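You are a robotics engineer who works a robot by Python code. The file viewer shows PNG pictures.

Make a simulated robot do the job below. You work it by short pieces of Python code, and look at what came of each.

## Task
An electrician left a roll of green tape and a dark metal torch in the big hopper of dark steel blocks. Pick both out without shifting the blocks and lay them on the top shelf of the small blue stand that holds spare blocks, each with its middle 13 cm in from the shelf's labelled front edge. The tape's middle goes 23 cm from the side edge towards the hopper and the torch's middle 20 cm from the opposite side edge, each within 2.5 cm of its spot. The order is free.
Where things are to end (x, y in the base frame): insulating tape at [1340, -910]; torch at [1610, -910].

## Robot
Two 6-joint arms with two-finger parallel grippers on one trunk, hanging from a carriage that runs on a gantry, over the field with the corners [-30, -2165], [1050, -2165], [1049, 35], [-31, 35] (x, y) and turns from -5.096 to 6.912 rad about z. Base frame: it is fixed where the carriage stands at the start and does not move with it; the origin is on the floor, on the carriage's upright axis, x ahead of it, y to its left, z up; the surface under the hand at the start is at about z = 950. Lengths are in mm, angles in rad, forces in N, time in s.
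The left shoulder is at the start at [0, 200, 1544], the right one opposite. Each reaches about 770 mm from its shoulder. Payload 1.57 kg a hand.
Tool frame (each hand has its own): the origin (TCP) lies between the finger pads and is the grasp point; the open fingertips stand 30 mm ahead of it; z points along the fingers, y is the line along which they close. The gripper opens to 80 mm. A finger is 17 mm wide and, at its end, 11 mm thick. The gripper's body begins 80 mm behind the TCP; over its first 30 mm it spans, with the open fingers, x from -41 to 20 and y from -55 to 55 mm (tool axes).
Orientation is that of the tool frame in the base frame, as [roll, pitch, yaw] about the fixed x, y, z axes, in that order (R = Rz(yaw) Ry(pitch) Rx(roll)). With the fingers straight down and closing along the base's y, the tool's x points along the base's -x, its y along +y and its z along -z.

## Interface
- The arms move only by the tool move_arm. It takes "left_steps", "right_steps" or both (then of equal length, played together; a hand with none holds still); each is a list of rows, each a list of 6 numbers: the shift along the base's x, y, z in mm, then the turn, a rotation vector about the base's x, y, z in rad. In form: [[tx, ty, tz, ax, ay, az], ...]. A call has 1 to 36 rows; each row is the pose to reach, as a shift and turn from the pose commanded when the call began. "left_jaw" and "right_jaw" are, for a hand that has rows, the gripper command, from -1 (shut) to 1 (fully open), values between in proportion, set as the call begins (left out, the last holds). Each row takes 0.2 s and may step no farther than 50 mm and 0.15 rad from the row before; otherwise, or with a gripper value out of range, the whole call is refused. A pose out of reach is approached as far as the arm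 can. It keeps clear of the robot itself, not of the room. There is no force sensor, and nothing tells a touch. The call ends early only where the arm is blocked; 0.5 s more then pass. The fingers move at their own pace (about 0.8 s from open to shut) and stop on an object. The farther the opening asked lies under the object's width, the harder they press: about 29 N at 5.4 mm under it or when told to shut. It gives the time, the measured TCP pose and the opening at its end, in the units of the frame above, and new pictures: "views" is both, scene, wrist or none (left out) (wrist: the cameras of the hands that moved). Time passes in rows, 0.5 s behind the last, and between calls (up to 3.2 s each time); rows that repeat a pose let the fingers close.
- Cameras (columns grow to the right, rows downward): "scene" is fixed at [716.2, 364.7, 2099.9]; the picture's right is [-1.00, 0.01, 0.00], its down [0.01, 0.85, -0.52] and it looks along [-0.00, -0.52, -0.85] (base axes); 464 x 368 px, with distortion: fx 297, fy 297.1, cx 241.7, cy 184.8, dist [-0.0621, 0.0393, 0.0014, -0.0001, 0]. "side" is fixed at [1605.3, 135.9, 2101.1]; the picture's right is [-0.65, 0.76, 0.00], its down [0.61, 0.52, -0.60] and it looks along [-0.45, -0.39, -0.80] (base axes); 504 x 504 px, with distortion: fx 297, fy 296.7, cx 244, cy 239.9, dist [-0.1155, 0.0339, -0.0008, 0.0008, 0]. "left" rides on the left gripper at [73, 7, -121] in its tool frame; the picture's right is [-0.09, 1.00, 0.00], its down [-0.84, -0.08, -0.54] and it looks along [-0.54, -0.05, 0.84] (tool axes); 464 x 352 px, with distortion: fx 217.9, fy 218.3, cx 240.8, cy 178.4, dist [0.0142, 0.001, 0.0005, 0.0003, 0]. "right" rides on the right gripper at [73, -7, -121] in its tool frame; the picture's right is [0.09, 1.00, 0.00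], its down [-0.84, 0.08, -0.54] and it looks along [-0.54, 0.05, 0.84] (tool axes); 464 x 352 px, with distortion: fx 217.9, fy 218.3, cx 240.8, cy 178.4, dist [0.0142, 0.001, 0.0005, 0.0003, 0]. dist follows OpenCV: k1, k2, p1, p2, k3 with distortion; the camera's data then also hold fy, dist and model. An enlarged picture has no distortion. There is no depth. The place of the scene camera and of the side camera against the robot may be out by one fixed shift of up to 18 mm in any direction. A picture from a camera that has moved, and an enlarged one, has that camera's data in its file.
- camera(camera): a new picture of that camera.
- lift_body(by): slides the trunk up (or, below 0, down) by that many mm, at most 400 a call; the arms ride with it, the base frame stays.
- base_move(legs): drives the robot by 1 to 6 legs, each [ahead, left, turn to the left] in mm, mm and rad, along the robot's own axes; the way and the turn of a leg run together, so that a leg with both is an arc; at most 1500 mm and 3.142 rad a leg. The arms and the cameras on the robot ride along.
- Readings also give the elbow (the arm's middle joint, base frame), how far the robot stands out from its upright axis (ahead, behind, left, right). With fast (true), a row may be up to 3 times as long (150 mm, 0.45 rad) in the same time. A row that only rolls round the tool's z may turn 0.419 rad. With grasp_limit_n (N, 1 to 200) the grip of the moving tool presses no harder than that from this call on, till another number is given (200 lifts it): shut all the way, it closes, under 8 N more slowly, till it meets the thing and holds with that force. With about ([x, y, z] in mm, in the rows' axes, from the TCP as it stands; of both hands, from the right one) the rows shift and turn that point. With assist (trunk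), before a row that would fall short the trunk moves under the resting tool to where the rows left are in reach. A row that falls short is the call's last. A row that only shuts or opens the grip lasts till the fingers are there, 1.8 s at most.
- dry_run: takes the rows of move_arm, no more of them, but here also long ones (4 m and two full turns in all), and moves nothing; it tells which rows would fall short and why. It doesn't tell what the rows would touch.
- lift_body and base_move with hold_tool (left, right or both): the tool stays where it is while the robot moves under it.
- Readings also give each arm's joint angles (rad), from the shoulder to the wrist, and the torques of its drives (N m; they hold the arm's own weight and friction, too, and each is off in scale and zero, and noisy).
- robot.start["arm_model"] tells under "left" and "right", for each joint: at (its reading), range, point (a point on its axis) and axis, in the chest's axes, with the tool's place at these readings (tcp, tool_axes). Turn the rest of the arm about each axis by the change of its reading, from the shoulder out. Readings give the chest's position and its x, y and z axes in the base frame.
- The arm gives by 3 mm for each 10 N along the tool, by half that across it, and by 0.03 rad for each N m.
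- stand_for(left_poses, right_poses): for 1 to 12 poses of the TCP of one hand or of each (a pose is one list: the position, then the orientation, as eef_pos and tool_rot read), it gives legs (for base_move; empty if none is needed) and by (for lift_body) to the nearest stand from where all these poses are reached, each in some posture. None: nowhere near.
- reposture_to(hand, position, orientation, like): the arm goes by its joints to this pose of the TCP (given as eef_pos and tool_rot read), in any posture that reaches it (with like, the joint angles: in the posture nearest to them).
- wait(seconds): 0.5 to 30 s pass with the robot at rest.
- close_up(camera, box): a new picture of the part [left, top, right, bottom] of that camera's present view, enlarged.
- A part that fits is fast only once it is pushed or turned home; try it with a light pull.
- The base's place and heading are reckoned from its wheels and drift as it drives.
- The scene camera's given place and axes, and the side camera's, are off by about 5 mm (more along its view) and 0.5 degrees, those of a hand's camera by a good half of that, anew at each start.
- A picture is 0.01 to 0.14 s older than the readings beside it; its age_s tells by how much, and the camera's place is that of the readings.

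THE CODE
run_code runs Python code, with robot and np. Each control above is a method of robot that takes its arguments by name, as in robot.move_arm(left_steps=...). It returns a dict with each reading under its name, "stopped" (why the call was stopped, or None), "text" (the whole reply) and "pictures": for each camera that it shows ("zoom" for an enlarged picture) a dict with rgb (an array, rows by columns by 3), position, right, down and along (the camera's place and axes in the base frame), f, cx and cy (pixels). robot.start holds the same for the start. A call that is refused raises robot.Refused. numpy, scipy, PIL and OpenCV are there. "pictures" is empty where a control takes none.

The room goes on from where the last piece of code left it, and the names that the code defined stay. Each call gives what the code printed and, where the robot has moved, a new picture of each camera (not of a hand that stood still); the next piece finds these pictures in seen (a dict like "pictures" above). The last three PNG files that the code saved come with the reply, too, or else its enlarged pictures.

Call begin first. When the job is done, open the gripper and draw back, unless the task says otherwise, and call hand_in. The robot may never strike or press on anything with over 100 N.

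Request:
begin()

```text
The code runs in /workdir/runs/start0.
t: 0.0
left_eef_pos: [519.7, 200.4, 1123.3]
left_tool_rot: [-3.141, 1.001, -3.14]
left_gripper_width: 80.1
left_joint angles: [0.0, 0.199, 0.0, 1.477, 0.0, -0.677, 0.0]
left_joint torques: [-0.65, 7.74, -0.52, 5.19, 0.06, 0.95, 0.11]
left_elbow: [93.3, 199.6, 1254.0]
right_eef_pos: [432.7, -149.8, 1001.8]
right_tool_rot: [-3.141, 0.001, -3.141]
right_gripper_width: 79.9
right_joint angles: [-0.11, 0.922, 0.0, 0.04, 0.0, -0.96, 0.11]
right_joint torques: [-0.01, 12.96, 0.47, 0.95, -0.01, -0.13, 0.04]
right_elbow: [258.0, -170.7, 1388.1]
trunk travel left (down, up): [-544.0, 92.0]
robot x, y, heading: [2.4, -0.4, 0.003]
stands out: [549.0, 94.0, 263.0, 269.0]
chest position: [0.7, -0.2, 1545.5]
chest axes: [[1.0, 0.0, 0.0], [0.0, 1.0, 0.0], [0.0, 0.0, 1.0]]
at 0 s; pictures: scene, right, left, side
```

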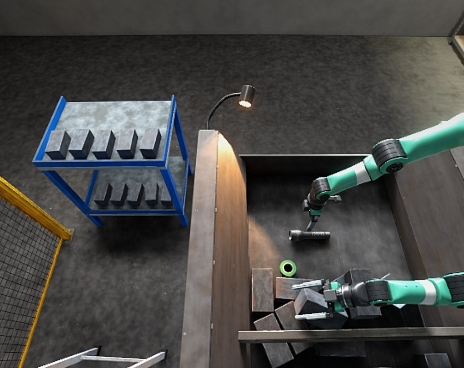

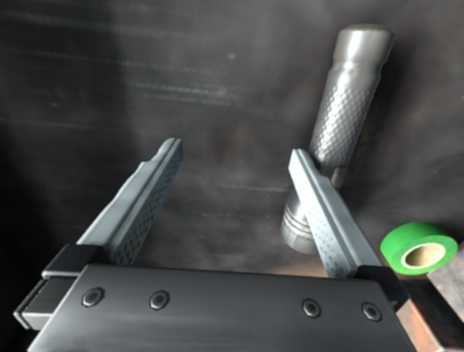

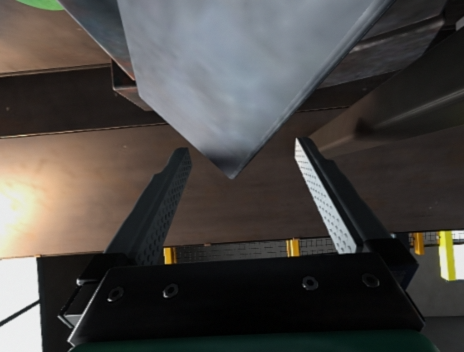

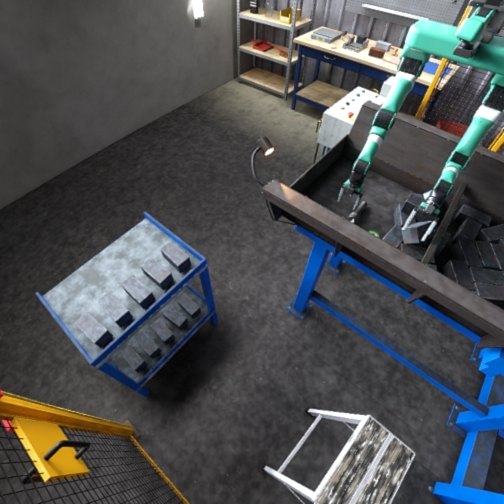

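```python
import pprint
print(robot.start.keys())
pprint.pprint(robot.start['arm_model'])
print(robot.start['text'])
for k,p in robot.start['pictures'].items():
    print(k,{a:b for a,b in p.items() if a!='rgb'})
from PIL import Image
z1=robot.close_up(camera='scene',box=[230,170,400,340])
z2=robot.close_up(camera='scene',box=[20,80,210,240])
z3=robot.close_up(camera='side',box=[320,150,480,290])
for z in (z1,z2,z3): print(z['text']); print({a:b for a,b in z['pictures']['zoom'].items() if a!='rgb'}, z['pictures']['zoom']['rgb'].shape)
```

```text
dict_keys(['stopped', 'text', 't', 'left_eef_pos', 'left_tool_rot', 'left_gripper_width', 'left_joint angles', 'left_joint torques', 'left_elbow', 'right_eef_pos', 'right_tool_rot', 'right_gripper_width', 'right_joint angles', 'right_joint torques', 'right_elbow', 'trunk travel left (down, up)', 'robot x, y, heading', 'stands out', 'chest position', 'chest axes', 'pictures', 'arm_model'])
{'left': {'at': [0.0, 0.19984, 0.0, 1.4769, 0.0, -0.67649, -0.00017],
          'axis': [[0.0, 0.0, 1.0],
                   [0.0001, -1.0, 0.0],
                   [0.0, 0.0, 0.0],
                   [0.0001, -1.0, 0.0],
                   [-0.9944, 0.0, -0.1057],
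                   [0.0, -1.0, 0.0001],
                   [-0.8415, 0.0, 0.5402]],
          'point': [[0.0, 199.6, 95.2],
                    [0.0, 199.6, 0.0],
                    [18.0, 199.6, -89.0],
                    [92.9, 199.6, -290.2],
                    [171.2, 199.6, -315.5],
                    [330.2, 199.6, -298.6],
                    [389.1, 199.6, -336.4]],
          'range': [[-1.8675, 1.8675],
                    [-1.15192, 2.16421],
                    [0.0, 0.0],
                    [0.03491, 2.56563],
                    [-2.86234, 2.86234],
                    [-0.95993, 2.00713],
                    [-3.00197, 3.00197]],
          'slides': [False, False, False, False, False, False, False],
          'tcp': [519.5, 199.6, -420.2],
          'tool_axes': [[-0.5402, 0.0, -0.8415],
                        [0.0, 1.0, 0.0],
                        [0.8415, 0.0, -0.5402]]},
 'right': {'at': [-0.11048, 0.92084, 0.0, 0.03997, 0.0, -0.95993, 0.11048],
           'axis': [[0.0, 0.0, -1.0],
                    [0.1103, -0.9939, 0.0],
                    [0.0, 0.0, 0.0],
                    [0.1103, -0.9939, 0.0],
                    [0.8146, 0.0904, -0.5729],
                    [0.1103, -0.9939, 0.0],
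                    [0.0008, 0.0, -1.0]],
           'point': [[0.0, -199.6, 95.2],
                     [0.0, -199.6, 0.0],
                     [71.9, -191.6, -55.0],
                     [259.8, -170.7, -156.7],
                     [302.0, -166.1, -227.2],
                     [432.3, -151.6, -318.8],
                     [432.3, -151.6, -388.8]],
           'range': [[-1.8675, 1.8675],
                     [-1.15192, 2.16421],
                     [0.0, 0.0],
                     [0.03491, 2.56563],
                     [-2.86234, 2.86234],
                     [-0.95993, 2.00713],
                     [-3.00197, 3.00197]],
           'slides': [False, False, False, False, False, False, False],
           'tcp': [432.4, -151.6, -543.8],
           'tool_axes': [[-1.0, -0.0001, -0.0008],
                         [-0.0001, 1.0, 0.0],
                         [0.0008, 0.0, -1.0]]}}
t: 0.0
left_eef_pos: [519.7, 200.4, 1123.3]
left_tool_rot: [-3.141, 1.001, -3.14]
left_gripper_width: 80.1
left_joint angles: [0.0, 0.199, 0.0, 1.477, 0.0, -0.677, 0.0]
left_joint torques: [-0.65, 7.74, -0.52, 5.19, 0.06, 0.95, 0.11]
left_elbow: [93.3, 199.6, 1254.0]
right_eef_pos: [432.7, -149.8, 1001.8]
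right_tool_rot: [-3.141, 0.001, -3.141]
right_gripper_width: 79.9
right_joint angles: [-0.11, 0.922, 0.0, 0.04, 0.0, -0.96, 0.11]
right_joint torques: [-0.01, 12.96, 0.47, 0.95, -0.01, -0.13, 0.04]
right_elbow: [258.0, -170.7, 1388.1]
trunk travel left (down, up): [-544.0, 92.0]
robot x, y, heading: [2.4, -0.4, 0.003]
stands out: [549.0, 94.0, 263.0, 269.0]
chest position: [0.7, -0.2, 1545.5]
chest axes: [[1.0, 0.0, 0.0], [0.0, 1.0, 0.0], [0.0, 0.0, 1.0]]
scene {'position': array([ 716.2,  364.7, 2099.9]), 'right': array([-1.    ,  0.0089,  0.    ]), 'down': array([ 0.0076,  0.8536, -0.5208]), 'along': array([-0.0046, -0.5208, -0.8537]), 'f': 297.0, 'cx': 241.7, 'cy': 184.8, 'fy': 297.1, 'dist': array([-0.0621,  0.0393,  0.0014, -0.0001,  0.    ]), 'model': 'radial', 'age_s': 0.027}
right {'position': array([ 359. , -159.1, 1120.1]), 'right': array([-9.190e-02,  9.957e-01,  8.000e-04]), 'down': array([0.837 , 0.0768, 0.5418]), 'along': array([ 0.5394,  0.0505, -0.8405]), 'f': 217.9, 'cx': 240.8, 'cy': 178.4, 'fy': 218.3, 'dist': array([0.0142, 0.001 , 0.0005, 0.0003, 0.    ]), 'model': 'radial', 'age_s': 0.037}
left {'position': array([ 378.1,  206.1, 1127.8]), 'right': array([0.0489, 0.9958, 0.077 ]), 'down': array([-0.0031, -0.0769,  0.997 ]), 'along': array([ 9.988e-01, -4.900e-02, -6.000e-04]), 'f': 217.9, 'cx': 240.8, 'cy': 178.4, 'fy': 218.3, 'dist': array([0.0142, 0.001 , 0.0005, 0.0003, 0.    ]), 'model': 'radial', 'age_s': 0.024}
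side {'position': array([1605.3,  135.9, 2101.1]), 'right': array([-0.6478,  0.7618,  0.    ]), 'down': array([ 0.6111,  0.5196, -0.5972]), 'along': array([-0.4549, -0.3869, -0.8021]), 'f': 297.0, 'cx': 244.0, 'cy': 239.9, 'fy': 296.7, 'dist': array([-0.1155,  0.0339, -0.0008,  0.0008,  0.    ]), 'model': 'radial', 'age_s': 0.042}
2.16 times; it has an f, cx and cy of its own
{'position': array([ 716.2,  364.7, 2099.9]), 'right': array([-1.    ,  0.0089,  0.    ]), 'down': array([ 0.0076,  0.8536, -0.5208]), 'along': array([-0.0046, -0.5208, -0.8537]), 'f': 640.2, 'cx': 70.3, 'cy': 32.5, 'age_s': 0.027} (374, 464, 3)
2.28 times; it has an f, cx and cy of its own
{'position': array([ 716.2,  364.7, 2099.9]), 'right': array([-1.    ,  0.0089,  0.    ]), 'down': array([ 0.0076,  0.8536, -0.5208]), 'along': array([-0.0046, -0.5208, -0.8537]), 'f': 677.0, 'cx': 527.2, 'cy': 245.5, 'age_s': 0.027} (374, 464, 3)
2.84 times; it has an f, cx and cy of its own
{'position': array([1605.3,  135.9, 2101.1]), 'right': array([-0.6478,  0.7618,  0.    ]), 'down': array([ 0.6111,  0.5196, -0.5972]), 'along': array([-0.4549, -0.3869, -0.8021]), 'f': 844.4, 'cx': -217.7, 'cy': 312.6, 'age_s': 0.042} (504, 504, 3)
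at 0 s; pictures: 002_zoom.png, 003_zoom.png, 004_zoom.png
```

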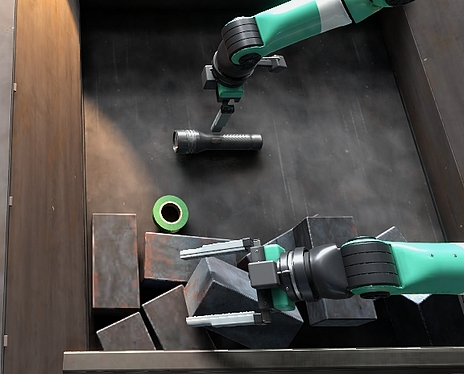

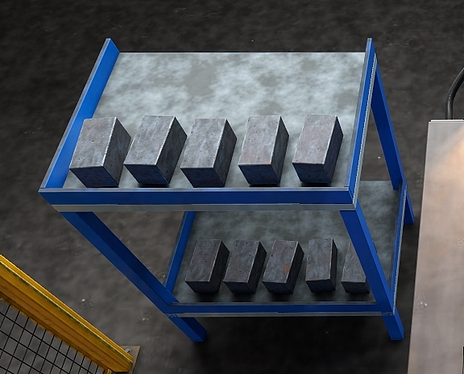

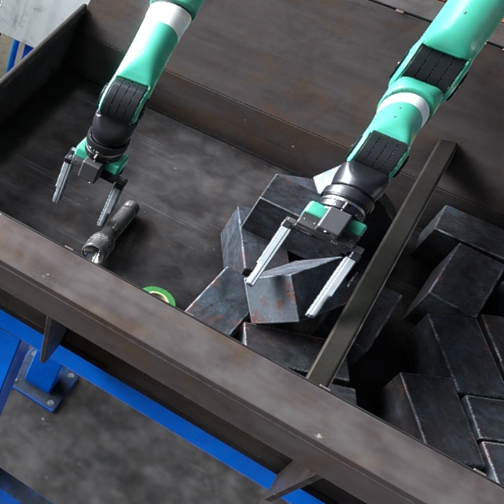

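```python
import cv2
from scipy.spatial.transform import Rotation as Rot
np.set_printoptions(precision=3,suppress=True,linewidth=150)
def ray(p,u,v):
    fx=p['f'];fy=p.get('fy',fx)
    K=np.array([[fx,0,p['cx']],[0,fy,p['cy']],[0,0,1.]])
    if 'dist' in p:
        n=cv2.undistortPoints(np.array([[[u,v]]],float),K,np.array(p['dist'],float))[0,0]
    else: n=[(u-p['cx'])/fx,(v-p['cy'])/fy]
    d=n[0]*np.array(p['right'])+n[1]*np.array(p['down'])+np.array(p['along'])
    return np.array(p['position'],float),d/np.linalg.norm(d)
def onz(p,u,v,z):
    o,d=ray(p,u,v); return o+d*(z-o[2])/d[2]
def tri(*obs):
    A=np.zeros((3,3));b=np.zeros(3);rs=[]
    for p,u,v in obs:
        o,d=ray(p,u,v);M=np.eye(3)-np.outer(d,d);A+=M;b+=M@o;rs.append((o,M))
    x=np.linalg.solve(A,b)
    return x,np.array([np.linalg.norm(M@(x-o)) for o,M in rs])
def proj(p,X):
    X=np.atleast_2d(np.array(X,float))-np.array(p['position'])
    c=np.stack([X@p['right'],X@p['down'],X@p['along']],1)
    fx=p['f'];fy=p.get('fy',fx)
    K=np.array([[fx,0,p['cx']],[0,fy,p['cy']],[0,0,1.]])
    return cv2.projectPoints(c,np.zeros(3),np.zeros(3),K,np.array(p.get('dist',np.zeros(5)),float))[0][:,0]
def save(p,name,s=2):
    im=Image.fromarray(p['rgb']); im.resize((int(im.width*s),int(im.height*s)),Image.LANCZOS).save(name)
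S0=robot.start['pictures']
Z1,Z2,Z3=[z['pictures']['zoom'] for z in (z1,z2,z3)]
print('tape',tri((Z1,170,213),(S0['right'],424,255)))
print('torch tail',tri((Z1,261,141),(S0['right'],367,35),(Z3,132,207)))
print('torch head',tri((Z1,175,141),(Z3,92,253)))
z4=robot.close_up(camera='side',box=[25,200,235,410]);Z4=z4['pictures']['zoom']
save(Z4,'a.png');save(Z2,'b.png');save(S0['side'],'c.png')
```

```text
tape (array([535.902,  50.465, 968.05 ]), array([1.735, 1.735]))
torch tail (array([352.059, -82.356, 961.9  ]), array([3.923, 1.145, 4.579]))
torch head (array([518.355, -78.83 , 979.508]), array([2.027, 2.027]))
at 0 s; pictures: a.png, b.png, c.png
```

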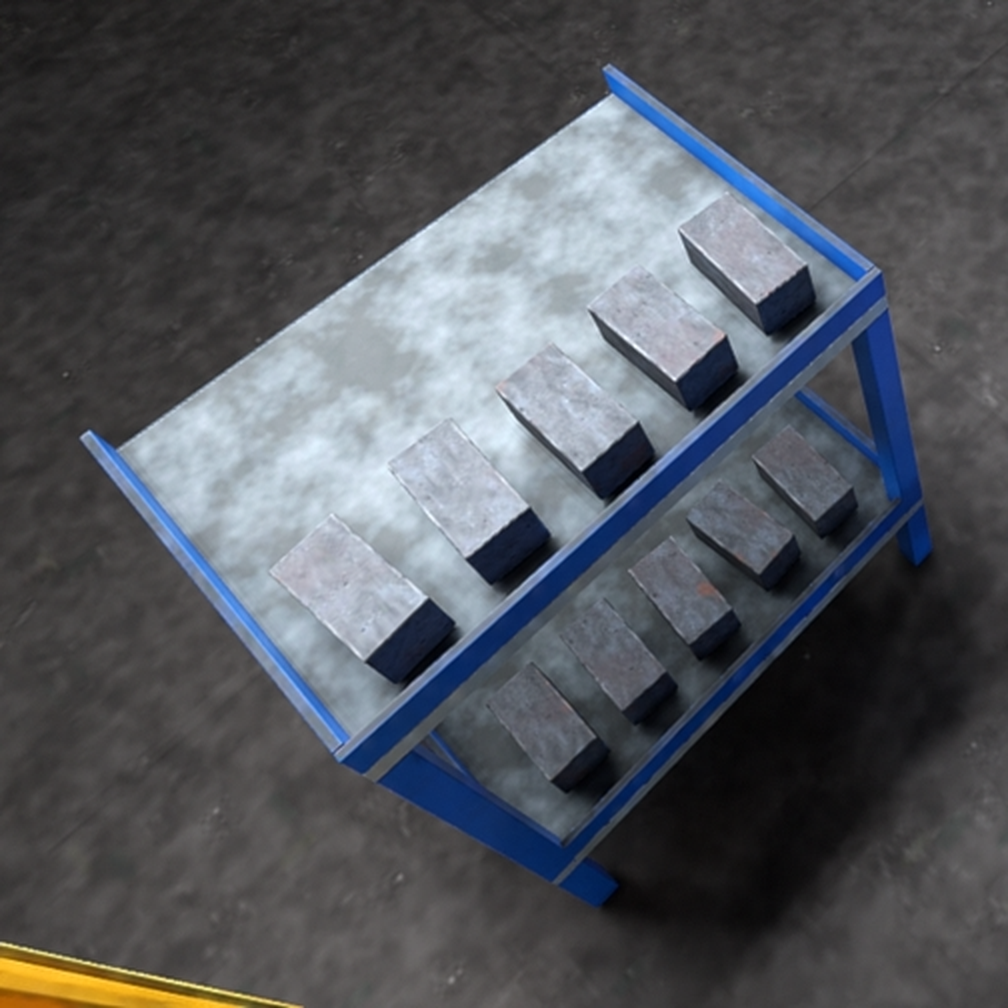

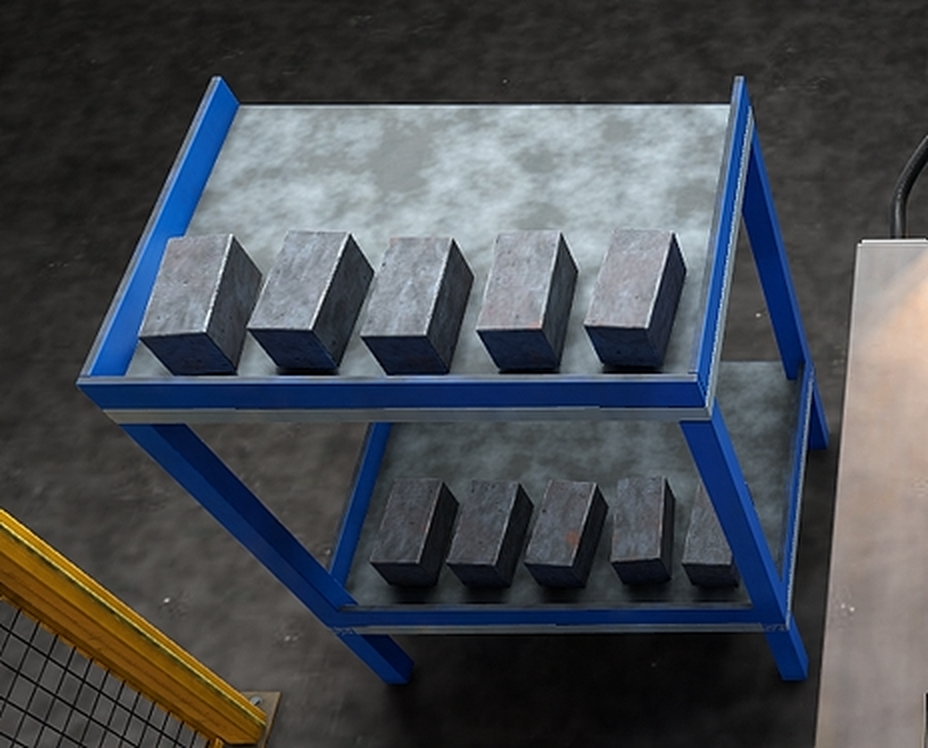

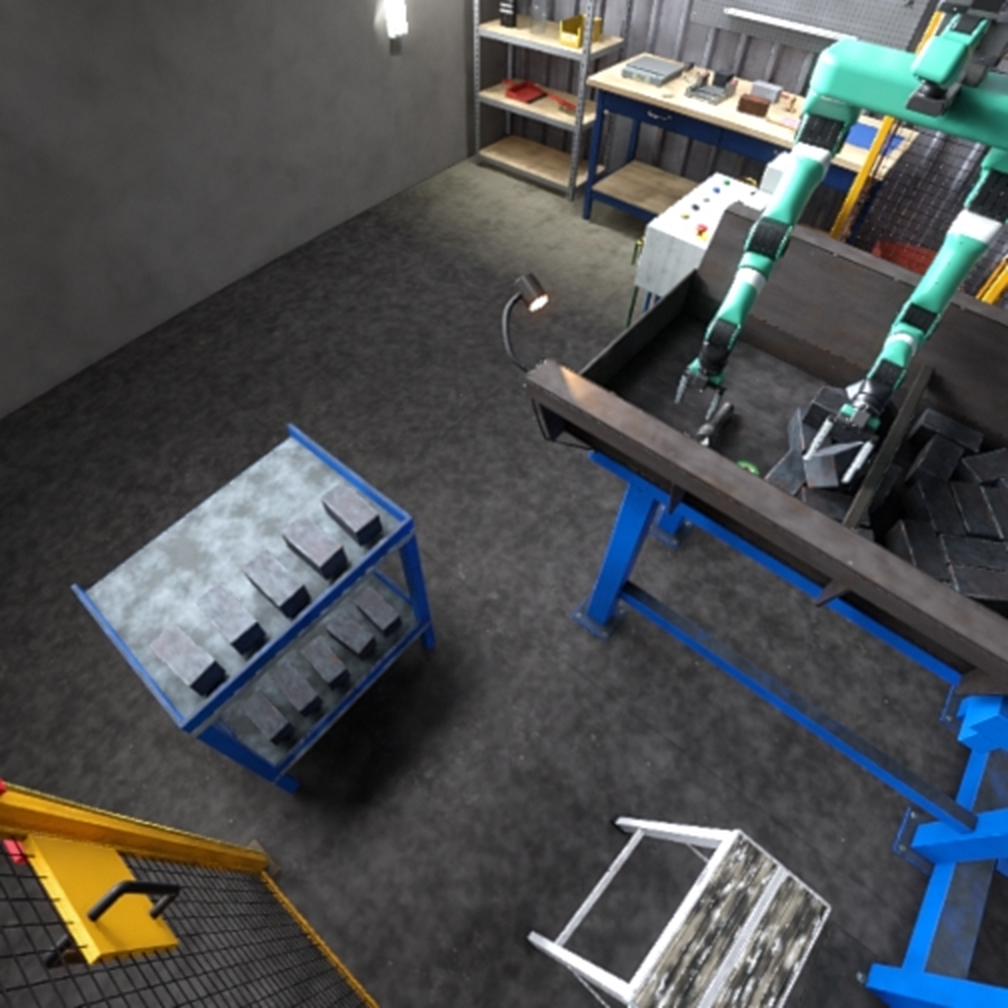

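```python
h=lambda p,u,v:(p,u/2-.25,v/2-.25)
print('front corner hopper side rail top',tri(h(Z2,740,77),h(Z4,608,66)))
print('front corner far side rail top',tri(h(Z2,217,78),h(Z4,86,433)))
print('front shelf far side',tri(h(Z2,240,104),h(Z4,117,449)))
print('back far rail top',tri(h(Z2,78,383),h(Z4,340,761)))
print('back hopper rail top',tri(h(Z2,698,381),h(Z4,882,271)))
print('block top',tri(h(Z2,206,333),h(Z4,427,597)), tri(h(Z2,233,234),h(Z4,332,514)), tri(h(Z2,672,231),h(Z4,726,193)))
print('block bottom',tri(h(Z2,238,372),h(Z4,455,629)))
sc=S0['scene'];sd=S0['side']
print('lamp head',tri((sc,247,95),h(sd,531,291)))
print('lamp neck',tri((sc,212,110),h(sd,506,320)))
print('rim corner',tri((sc,199,130),h(sd,528,380)),tri((sc,218,130),h(sd,548,361)))
print('bar',tri((sc,240,335),h(sd,848,524)))
print('block corner', tri((Z1,203,258),(Z3,258,278)))
z5=robot.close_up(camera='scene',box=[270,215,340,290]);Z5=z5['pictures']['zoom']
z6=robot.close_up(camera='side',box=[335,190,400,255]);Z6=z6['pictures']['zoom']
save(Z5,'a.png');save(Z6,'b.png');save(sc,'c.png')
```

```text
front corner hopper side rail top (array([ 1116.8  , -1021.083,   866.68 ]), array([4.831, 4.831]))
front corner far side rail top (array([ 1792.655, -1015.105,   875.89 ]), array([4.699, 4.699]))
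front shelf far side (array([ 1787.058, -1016.05 ,   829.599]), array([5.668, 5.668]))
back far rail top (array([1798.093, -530.264,  872.754]), array([4.391, 4.391]))
back hopper rail top (array([1110.77 , -535.084,  861.765]), array([4.165, 4.165]))
block top (array([1662.212, -585.543,  892.583]), array([2.929, 2.929])) (array([1674.669, -728.323,  894.946]), array([4.857, 4.857])) (array([1161.515, -736.534,  887.125]), array([4.067, 4.067]))
block bottom (array([1665.809, -584.646,  816.556]), array([5.279, 5.279]))
lamp head (array([ 688.576, -521.322, 1305.329]), array([3.979, 3.979]))
lamp neck (array([ 819.202, -474.906, 1301.913]), array([16.964, 16.964]))
rim corner (array([ 871.565, -385.895, 1253.193]), array([7.592, 7.592])) (array([ 799.778, -387.303, 1253.228]), array([5.806, 5.806]))
bar (array([ 718.652,  288.066, 1177.305]), array([7.35, 7.35]))
block corner (array([ 515.969,  158.763, 1100.608]), array([4.439, 4.439]))
at 0 s; pictures: a.png, b.png, c.png
```

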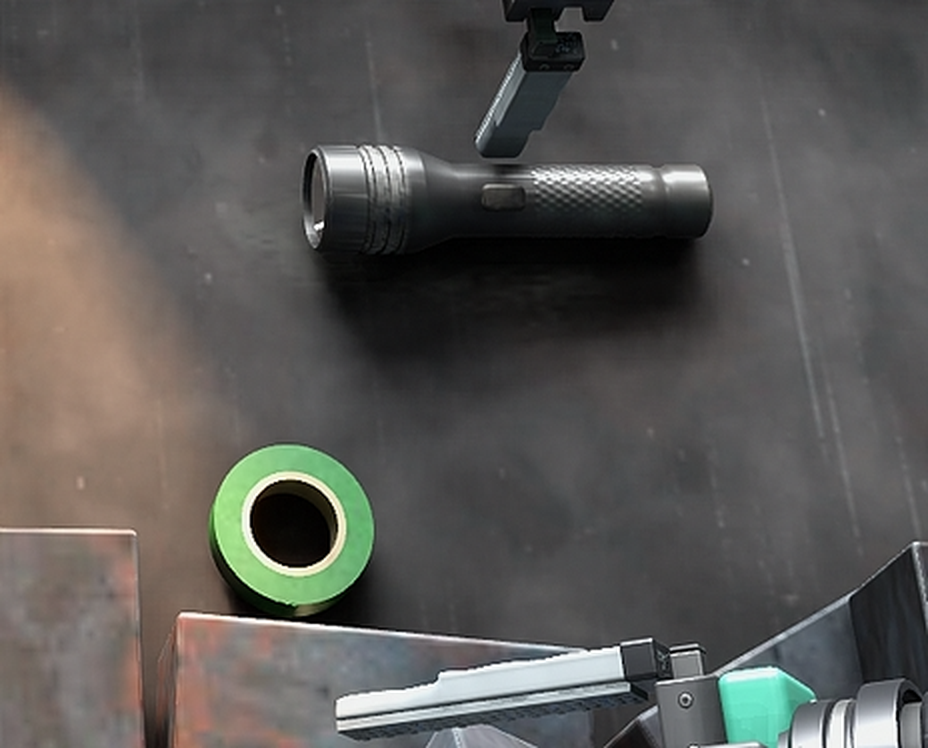

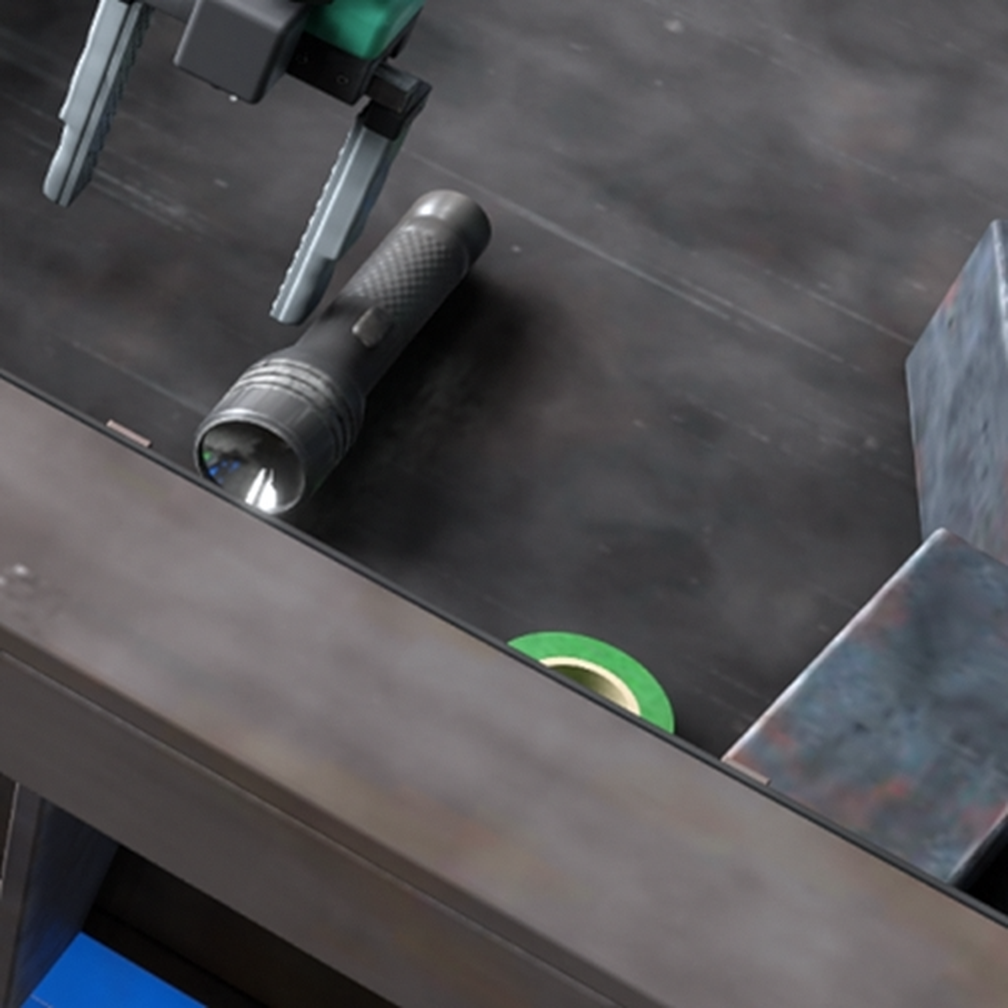

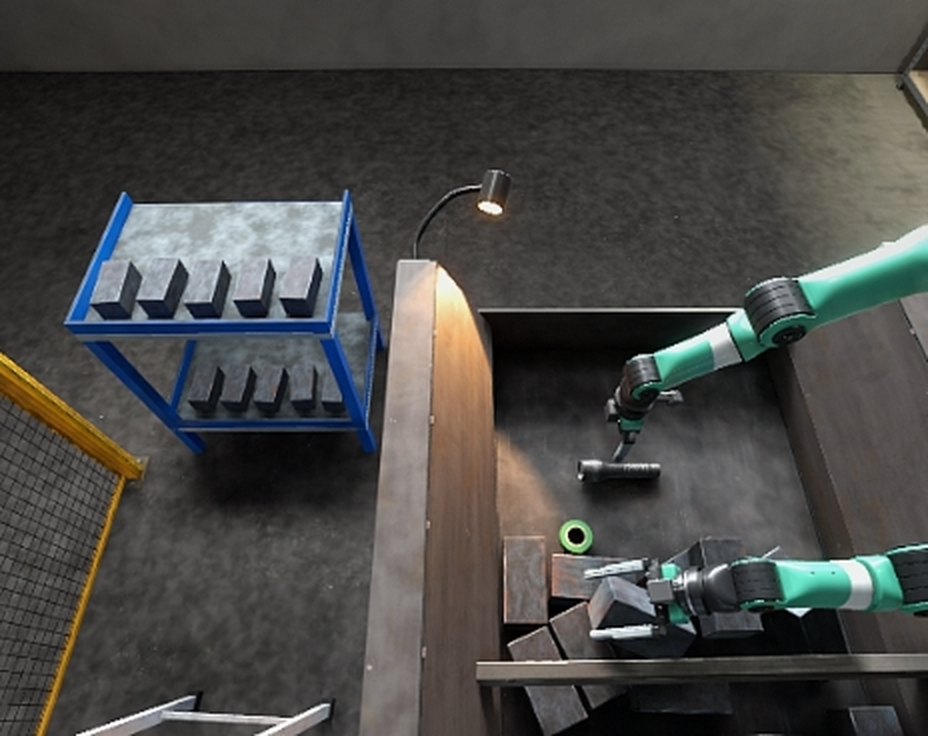

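```python
AM=robot.start['arm_model']
def fk(side,q,chest=np.zeros(3),axes=np.eye(3),allp=False):
    m=AM[side];R=np.eye(3);t=np.zeros(3);pts=[]
    for i in range(7):
        a=np.array(m['axis'][i]);p=np.array(m['point'][i])
        pts.append(R@p+t)
        if np.linalg.norm(a)<.5: continue
        Ri=Rot.from_rotvec(a/np.linalg.norm(a)*(q[i]-m['at'][i])).as_matrix()
        t=t+R@(p-Ri@p);R=R@Ri
    A=np.array(axes).T
    P=A@(R@np.array(m['tcp'])+t)+chest; T=A@R@np.array(m['tool_axes']).T
    if allp: return P,T,np.array([A@x+chest for x in pts])
    return P,T
def show(r):
    for k in ['stopped','t','left_eef_pos','left_tool_rot','left_gripper_width','left_joint angles','left_elbow','right_eef_pos','right_tool_rot','right_gripper_width','right_joint angles','right_elbow','trunk travel left (down, up)','robot x, y, heading','chest position']:
        if k in r: print(k,r[k])
r=robot.lift_body(by=88);show(r)
print(r['text'])
print('fence foot',onz(sc,67,235,0),onz(sd,130,428,0))
```

```text
stopped None
t 1.6
left_eef_pos [519.3, 199.4, 1212.6]
left_tool_rot [-3.141, 1.001, -3.14]
left_gripper_width 80.1
left_joint angles [0.0, 0.199, 0.0, 1.482, 0.0, -0.682, 0.0]
left_elbow [93.7, 196.8, 1340.1]
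right_eef_pos [432.8, -152.1, 1088.8]
right_tool_rot [-3.141, 0.001, -3.141]
right_gripper_width 79.9
right_joint angles [-0.112, 0.93, 0.0, 0.021, 0.0, -0.953, 0.112]
right_elbow [259.9, -169.8, 1475.2]
trunk travel left (down, up) [-632.0, 4.0]
robot x, y, heading [2.4, -0.4, 0.003]
chest position [-0.8, 0.1, 1631.4]
t: 1.6
left_eef_pos: [519.3, 199.4, 1212.6]
left_tool_rot: [-3.141, 1.001, -3.14]
left_gripper_width: 80.1
left_joint angles: [0.0, 0.199, 0.0, 1.482, 0.0, -0.682, 0.0]
left_joint torques: [-0.53, 7.71, -0.44, 5.56, 0.02, 0.85, 0.13]
left_elbow: [93.7, 196.8, 1340.1]
right_eef_pos: [432.8, -152.1, 1088.8]
right_tool_rot: [-3.141, 0.001, -3.141]
right_gripper_width: 79.9
right_joint angles: [-0.112, 0.93, 0.0, 0.021, 0.0, -0.953, 0.112]
right_joint torques: [0.24, 13.51, 0.76, 0.66, 0.0, -0.07, 0.05]
right_elbow: [259.9, -169.8, 1475.2]
trunk travel left (down, up): [-632.0, 4.0]
robot x, y, heading: [2.4, -0.4, 0.003]
stands out: [549.0, 94.0, 263.0, 269.0]
chest position: [-0.8, 0.1, 1631.4]
chest axes: [[1.0, 0.0, 0.0], [0.0, 1.0, 0.0], [0.0, 0.0, 1.0]]
fence foot [2042.078 -481.042    0.   ] [1993.736 -470.039    0.   ]
at 2 s; pictures: scene, right, left, side
```

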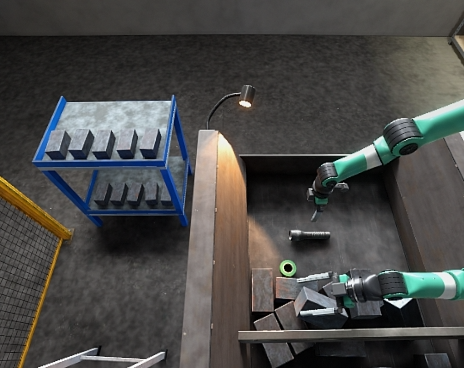

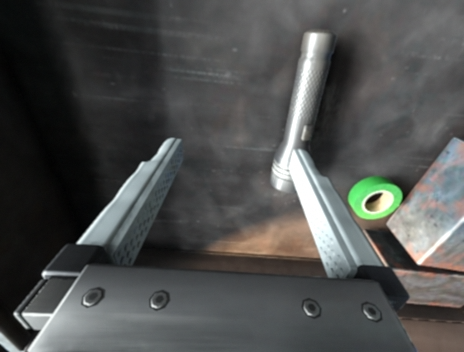

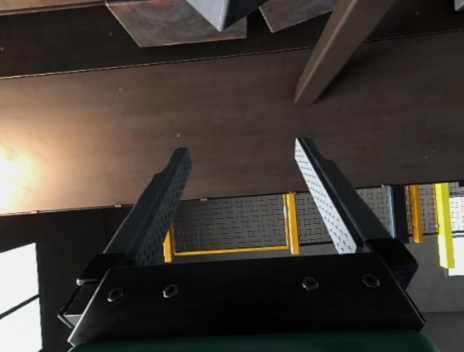

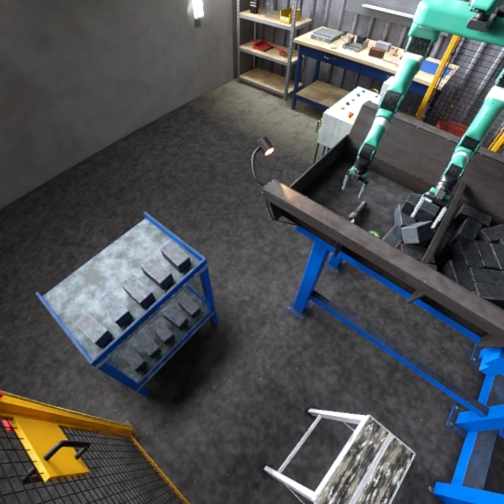

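```python
last=r
def Rt(pitch=0,yaw=0):  # tool down, tilted ahead by pitch, then turned about z
    return Rot.from_euler('z',yaw).as_matrix()@Rot.from_euler('y',-pitch).as_matrix()@np.diag([-1.,1,-1])
def pose(side,r=None):
    r=r or last
    return np.array(r[side+'_eef_pos'],float),Rot.from_euler('xyz',r[side+'_tool_rot']).as_matrix()
def mkrows(targets,step=30,rstep=.1,nmin=1):
    d={}
    n=nmin
    for s,(P,R) in targets.items():
        p0,R0=pose(s)
        dp=np.array(P,float)-p0 if P is not None else np.zeros(3)
        dr=Rot.from_matrix(R@R0.T).as_rotvec() if R is not None else np.zeros(3)
        d[s]=np.r_[dp,dr];n=max(n,int(np.ceil(np.linalg.norm(dp)/step)),int(np.ceil(np.linalg.norm(dr)/rstep)))
    return {s+'_steps':[(v*(i+1)/n).tolist() for i in range(n)] for s,v in d.items()}
def go(step=30,rstep=.1,nmin=1,dry=False,kw={},**targets):
    global last
    rows=mkrows(targets,step,rstep,nmin)
    if dry:
        print(robot.dry_run(**rows)['text']);return
    last=robot.move_arm(**rows,**kw)
    if last['stopped']: print('STOPPED',last['stopped'])
    return last
print(Rt(1.0),pose('left')[1])
go(left=([620,200,1470],Rt(1.0)),dry=True)
go(right=([440,-90,1130],Rt(.4)),dry=True)
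```

```text
[[-0.54   0.     0.841]
 [ 0.     1.     0.   ]
 [-0.841  0.    -0.54 ]] [[-0.539 -0.001  0.842]
 [-0.001  1.     0.001]
 [-0.842 -0.    -0.539]]
left hand would fall short: row 4, 5, 6, 7, 8, 9, 10 (row 4: joint 5 at its end (1 is at the shoulder); short by 18.0 mm and 0.0 rad; no clear posture reaches the last pose from here; it does with the tool turned by [0.14, 0.0, 0.227] rad about the base axes; with assist the robot looks for a place from which the rows are in reach)
right hand would fall short: row 1, 2, 3, 4 (row 1: joint 3, 5 at its end (1 is at the shoulder); short by 18.0 mm and 0.087 rad; no clear posture reaches the last pose from here; it does with the tool turned by [-0.244, 0.0, -0.105] rad about the base axes; with assist the robot looks for a place from which the rows are in reach)
at 2 s; pictures: scene, side
```

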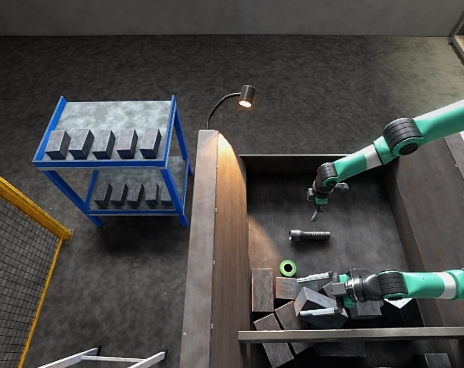

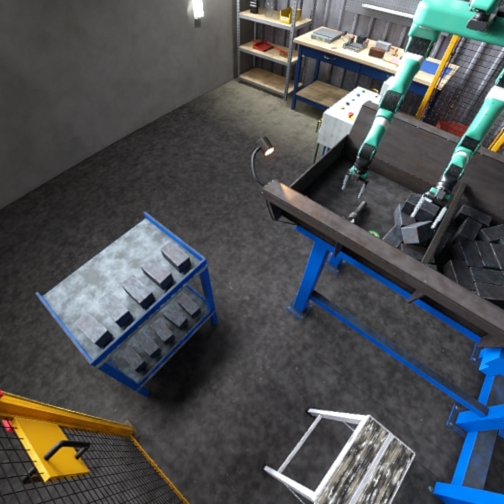

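```python
from scipy.optimize import least_squares
IDX=[0,1,3,4,5,6]
def ik(side,P,R,chest=None,axes=None,q0=None):
    chest=np.array(last['chest position'] if chest is None else chest,float); axes=np.array(last['chest axes'] if axes is None else axes)
    q0=np.array(last[side+'_joint angles'] if q0 is None else q0,float)
    rg=np.array(AM[side]['range'])[IDX]
    def f(x):
        q=np.zeros(7);q[IDX]=x
        p,T=fk(side,q,chest,axes)
        return np.r_[p-P,300*Rot.from_matrix(T@R.T).as_rotvec()]
    x0=np.clip(q0[IDX]+np.array([0,-.1,.2,0,0,0]),rg[:,0]+1e-3,rg[:,1]-1e-3)
    s=least_squares(f,x0,bounds=(rg[:,0],rg[:,1]))
    q=np.zeros(7);q[IDX]=s.x
    return q,round(float(np.linalg.norm(s.fun)),1)
ch=np.array(last['chest position'])
for q in ([0,.8,0,1.4,0,-.8,0],[0,.6,0,1.5,0,-.8,0],[0,.7,0,1.3,0,-.8,0],[0,.9,0,1.3,0,-.8,0],[0,.5,0,1.7,0,-.8,0]):
    P,T,pts=fk('left',q,ch,allp=True);print(q,P,pts[3],pts[5])
for c in ([0,0,1631],[100,0,1600],[100,35,1560],[100,0,1540]):
  for z in (980,1050,1130):
    print(c,z,ik('right',np.array([410,-82,z]),Rt(.4),chest=c))
for c in ([1040,-710,1380],[1040,-710,1400],[1040,-710,1350]):
  for z in (860,900,950):
    print(c,z,ik('right',np.array([1585,-910,z]),Rt(.4),chest=c))
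```

```text
[0, 0.8, 0, 1.4, 0, -0.8, 0] [ 671.209  199.715 1517.346] [ 239.763  199.715 1444.381] [ 449.508  199.712 1555.686]
[0, 0.6, 0, 1.5, 0, -0.8, 0] [ 634.388  199.711 1429.844] [ 197.813  199.711 1400.317] [ 417.622  199.709 1490.126]
[0, 0.7, 0, 1.3, 0, -0.8, 0] [ 657.232  199.713 1407.095] [ 219.89   199.713 1421.299] [ 447.568  199.712 1488.715]
[0, 0.9, 0, 1.3, 0, -0.8, 0] [ 688.678  199.716 1542.297] [ 257.232  199.717 1469.332] [ 466.977  199.714 1580.636]
[0, 0.5, 0, 1.7, 0, -0.8, 0] [ 605.197  199.708 1454.608] [ 173.751  199.708 1381.643] [ 383.496  199.705 1492.947]
[0, 0, 1631] 980 (array([-0.346,  0.544,  0.   ,  0.251, -0.313, -0.423,  0.606]), 18.3)
[0, 0, 1631] 1050 (array([-0.35 ,  0.317,  0.   ,  0.978, -0.168, -0.923,  0.426]), 0.0)
[0, 0, 1631] 1130 (array([-0.366,  0.892,  0.   ,  0.035, -0.264, -0.679,  0.564]), 80.9)
[100, 0, 1600] 980 (array([-0.486,  0.027,  0.   ,  1.2  , -0.238, -0.883,  0.606]), 0.0)
[100, 0, 1600] 1050 (array([-0.458, -0.089,  0.   ,  1.495, -0.2  , -0.96 ,  0.526]), 38.1)
[100, 0, 1600] 1130 (array([-0.554,  0.861,  0.   ,  0.035, -0.385, -0.843,  0.843]), 160.8)
[100, 35, 1560] 980 (array([-0.347, -0.086,  0.   ,  1.452, -0.159, -0.96 ,  0.408]), 14.0)
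[100, 35, 1560] 1050 (array([-0.319, -0.207,  0.   ,  1.699, -0.134, -0.96 ,  0.354]), 59.9)
[100, 35, 1560] 1130 (array([-0.413,  0.951,  0.   ,  0.035, -0.271, -0.96 ,  0.604]), 193.0)
[100, 0, 1540] 980 (array([-0.463, -0.071,  0.   ,  1.458, -0.204, -0.96 ,  0.537]), 31.3)
[100, 0, 1540] 1050 (array([-0.553,  0.809,  0.   ,  0.035, -0.417, -0.762,  0.881]), 149.2)
[100, 0, 1540] 1130 (array([-0.529,  0.974,  0.   ,  0.035, -0.32 , -0.96 ,  0.745]), 192.2)
[1040, -710, 1380] 860 (array([ 0.001,  0.857,  0.   ,  0.251,  0.001, -0.694, -0.001]), 11.0)
[1040, -710, 1380] 900 (array([ 0.001,  0.779,  0.   ,  0.58 ,  0.001, -0.96 , -0.001]), 2.4)
[1040, -710, 1380] 950 (array([ 0.001,  0.977,  0.   ,  0.345,  0.001, -0.96 , -0.001]), 29.4)
[1040, -710, 1400] 860 (array([ 0.001,  0.823,  0.   ,  0.251,  0.001, -0.649, -0.001]), 21.9)
[1040, -710, 1400] 900 (array([ 0.001,  0.891,  0.   ,  0.251,  0.001, -0.741, -0.001]), 0.8)
[1040, -710, 1400] 950 (array([ 0.001,  0.885,  0.   ,  0.458,  0.001, -0.96 , -0.001]), 19.8)
[1040, -710, 1350] 860 (array([ 0.001,  0.794,  0.   ,  0.511,  0.001, -0.904, -0.001]), 0.0)
[1040, -710, 1350] 900 (array([ 0.001,  0.885,  0.   ,  0.458,  0.001, -0.96 , -0.001]), 19.8)
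[1040, -710, 1350] 950 (array([ 0.001,  1.176,  0.   ,  0.035,  0.001, -0.872, -0.001]), 37.5)
at 2 s; pictures: none, as the robot has not moved
```

```python
def qrows(side,qt,n):
    q0=np.array(last[side+'_joint angles']);ch=np.array(last['chest position']);ax=np.array(last['chest axes'])
    P0,T0=fk(side,q0,ch,ax);rows=[]
    for i in range(1,n+1):
        P,T=fk(side,q0+(np.array(qt)-q0)*i/n,ch,ax)
        rows.append(np.r_[P-P0,Rot.from_matrix(T@T0.T).as_rotvec()].tolist())
    return rows
def goq(n=16,dry=False,kw={},**t):
    global last
    rows={s+'_steps':qrows(s,q,n) for s,q in t.items()}
    if dry:
        for s in t: print(s,(np.array(rows[s+'_steps'])[:,:3]+pose(s)[0])[::max(1,n//6)].round())
        print(robot.dry_run(**rows)['text']);return
    last=robot.move_arm(**rows,**kw)
    if last['stopped']: print('STOPPED',last['stopped'])
    return last
qc=[0,.8,0,1.4,0,-.8,0]
qr,e=ik('right',np.array([440,-150,1085]),Rt(.4),q0=[0,.4,0,1,0,-.9,0]);print(qr,e)
goq(left=qc,right=qr,dry=True)
```

```text
[-0.138  0.343  0.     1.035 -0.065 -0.96   0.164] 13.9
left [[ 533.  199. 1229.]
 [ 560.  199. 1263.]
 [ 584.  199. 1298.]
 [ 605.  199. 1335.]
 [ 625.  199. 1374.]
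 [ 642.  199. 1414.]
 [ 656.  199. 1455.]
 [ 667.  199. 1497.]]
right [[ 437. -152. 1084.]
 [ 444. -151. 1076.]
 [ 450. -150. 1070.]
 [ 453. -150. 1066.]
 [ 455. -150. 1064.]
 [ 455. -150. 1064.]
 [ 453. -150. 1066.]
 [ 450. -150. 1071.]]
every row is in reach
at 2 s; pictures: scene, side
```

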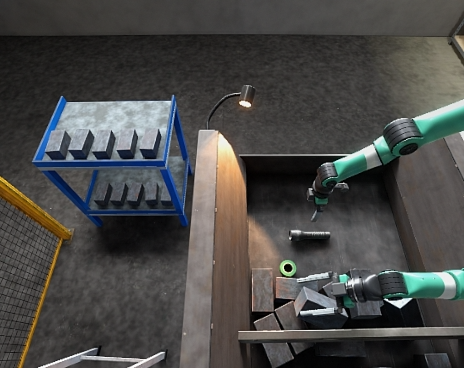

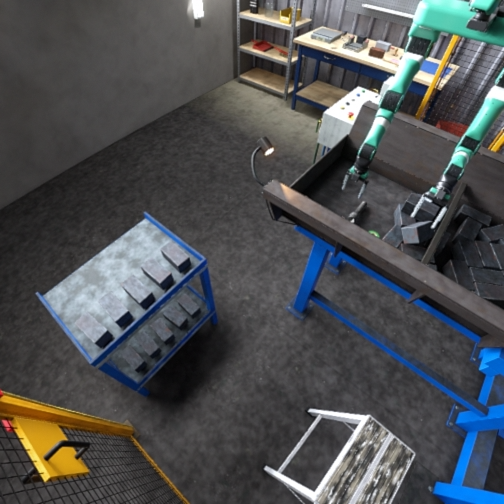

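```python
goq(left=qc,right=qr);show(last)
print(ik('right',np.array([410,-82,1050]),Rt(.4)))
go(right=([410,-82,1050],Rt(.4)),step=20);show(last)
zz=robot.close_up(camera='right',box=[120,20,360,260]);ZR=zz['pictures']['zoom'];save(ZR,'a.png')
```

```text
stopped None
t 5.4
left_eef_pos [671.5, 202.1, 1515.1]
left_tool_rot [-3.119, 1.4, -3.123]
left_gripper_width 80.1
left_joint angles [0.005, 0.796, 0.0, 1.398, 0.01, -0.796, -0.005]
left_elbow [240.7, 199.3, 1447.5]
right_eef_pos [447.8, -149.7, 1074.7]
right_tool_rot [-3.142, 0.42, -3.137]
right_gripper_width 79.9
right_joint angles [-0.136, 0.351, 0.0, 1.021, -0.066, -0.955, 0.159]
right_elbow [137.9, -182.3, 1360.8]
trunk travel left (down, up) [-632.0, 4.0]
robot x, y, heading [2.4, -0.4, 0.003]
chest position [-0.3, 1.6, 1632.6]
(array([-0.345,  0.319,  0.   ,  0.967, -0.167, -0.914,  0.422]), 0.0)
stopped None
t 6.9
left_eef_pos [671.4, 202.0, 1515.0]
left_tool_rot [-3.119, 1.4, -3.123]
left_gripper_width 80.1
left_joint angles [0.005, 0.796, 0.0, 1.398, 0.01, -0.794, -0.005]
left_elbow [238.9, 200.8, 1443.7]
right_eef_pos [410.3, -82.3, 1049.0]
right_tool_rot [3.137, 0.405, 3.134]
right_gripper_width 79.9
right_joint angles [-0.347, 0.318, 0.0, 0.963, -0.168, -0.906, 0.435]
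right_elbow [118.6, -157.3, 1355.9]
trunk travel left (down, up) [-632.0, 4.0]
robot x, y, heading [2.4, -0.4, 0.003]
chest position [-0.3, 1.6, 1632.6]
at 7 s; pictures: scene, right, left, side, a.png
```

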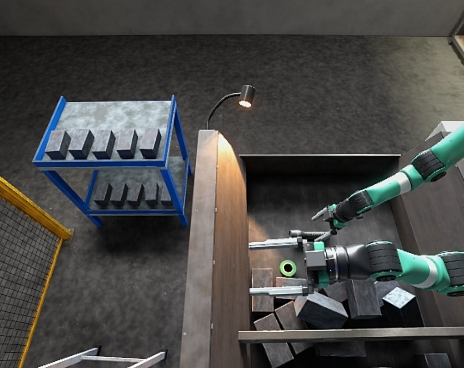

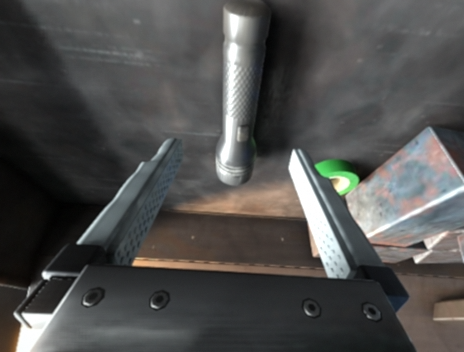

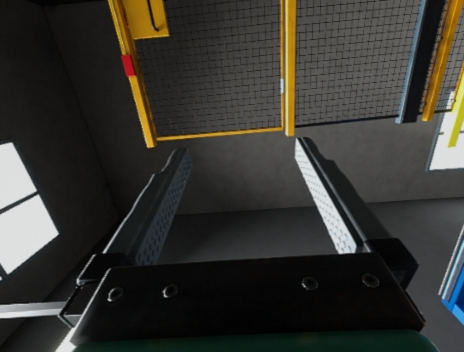

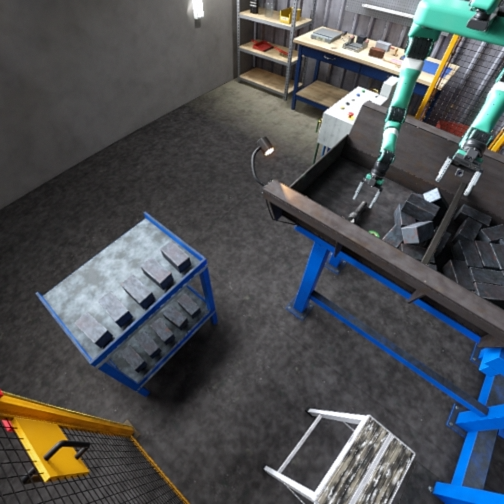

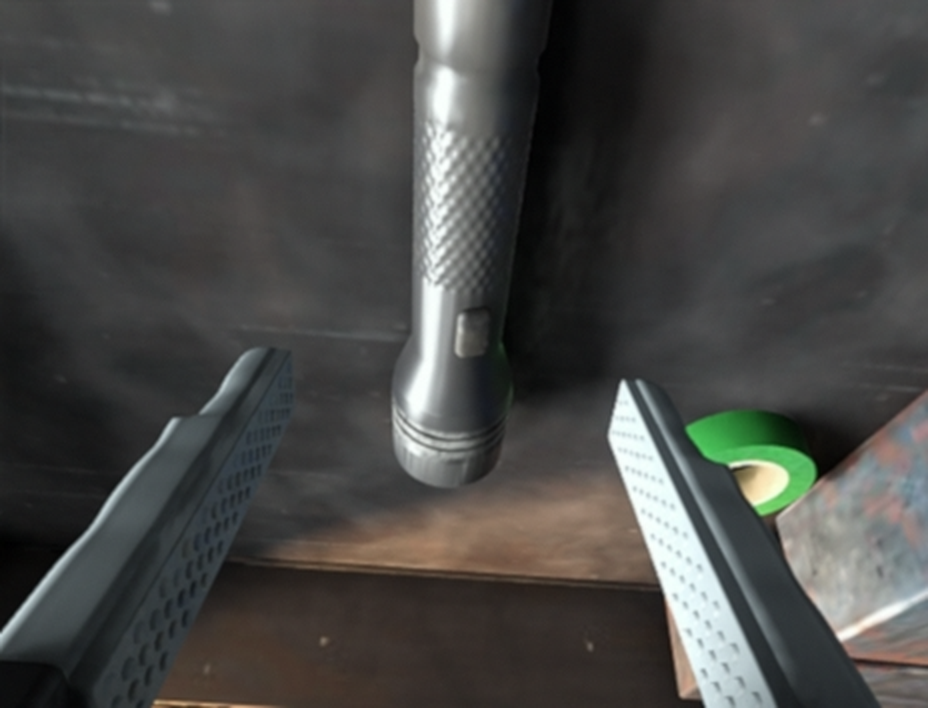

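```python
R1=seen['right']
print('switch',tri(h(ZR,472,332),(S0['right'],339,178)),tri(h(Z5,503,197),h(Z6,372,325)),tri(h(ZR,472,332),(S0['right'],339,178),h(Z5,503,197),h(Z6,372,325)))
def circ(c,ax,r,n=40):
    ax=np.array(ax,float);ax/=np.linalg.norm(ax);u=np.cross(ax,[0.3,0.9,0.1]);u/=np.linalg.norm(u);v=np.cross(ax,u)
    t=np.linspace(0,2*np.pi,n)[:,None];return np.array(c)+r*(np.cos(t)*u+np.sin(t)*v)
def overlay(p,curves,name,s=2):
    im=cv2.resize(p['rgb'],None,fx=s,fy=s,interpolation=cv2.INTER_CUBIC)
    for c in curves:
        uv=(proj(p,c)+.5)*s-.5
        cv2.polylines(im,[np.round(uv*8).astype(np.int32)],False,(255,0,0),1,cv2.LINE_AA,3)
    Image.fromarray(im).save(name)
def torch(t,hd):
    t=np.array(t,float);hd=np.array(hd,float);a=(hd-t)/np.linalg.norm(hd-t)
    return [circ(t,a,15),circ(t+a*25,a,14.5),circ(t+a*72,a,14.5),circ(hd-a*40,a,22),circ(hd,a,22),np.array([t,hd])]
cv=torch([350,-83,965],[517,-79,972])
overlay(R1,cv,'a.png');overlay(S0['right'],cv,'b.png');overlay(Z5,cv,'c.png')
```

```text
switch (array([437.43 , -80.294, 985.369]), array([1.088, 1.088])) (array([443.732, -74.252, 989.532]), array([2.476, 2.476])) (array([439.818, -77.754, 982.756]), array([3.01 , 0.26 , 2.254, 4.829]))
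at 7 s; pictures: a.png, b.png, c.png
```

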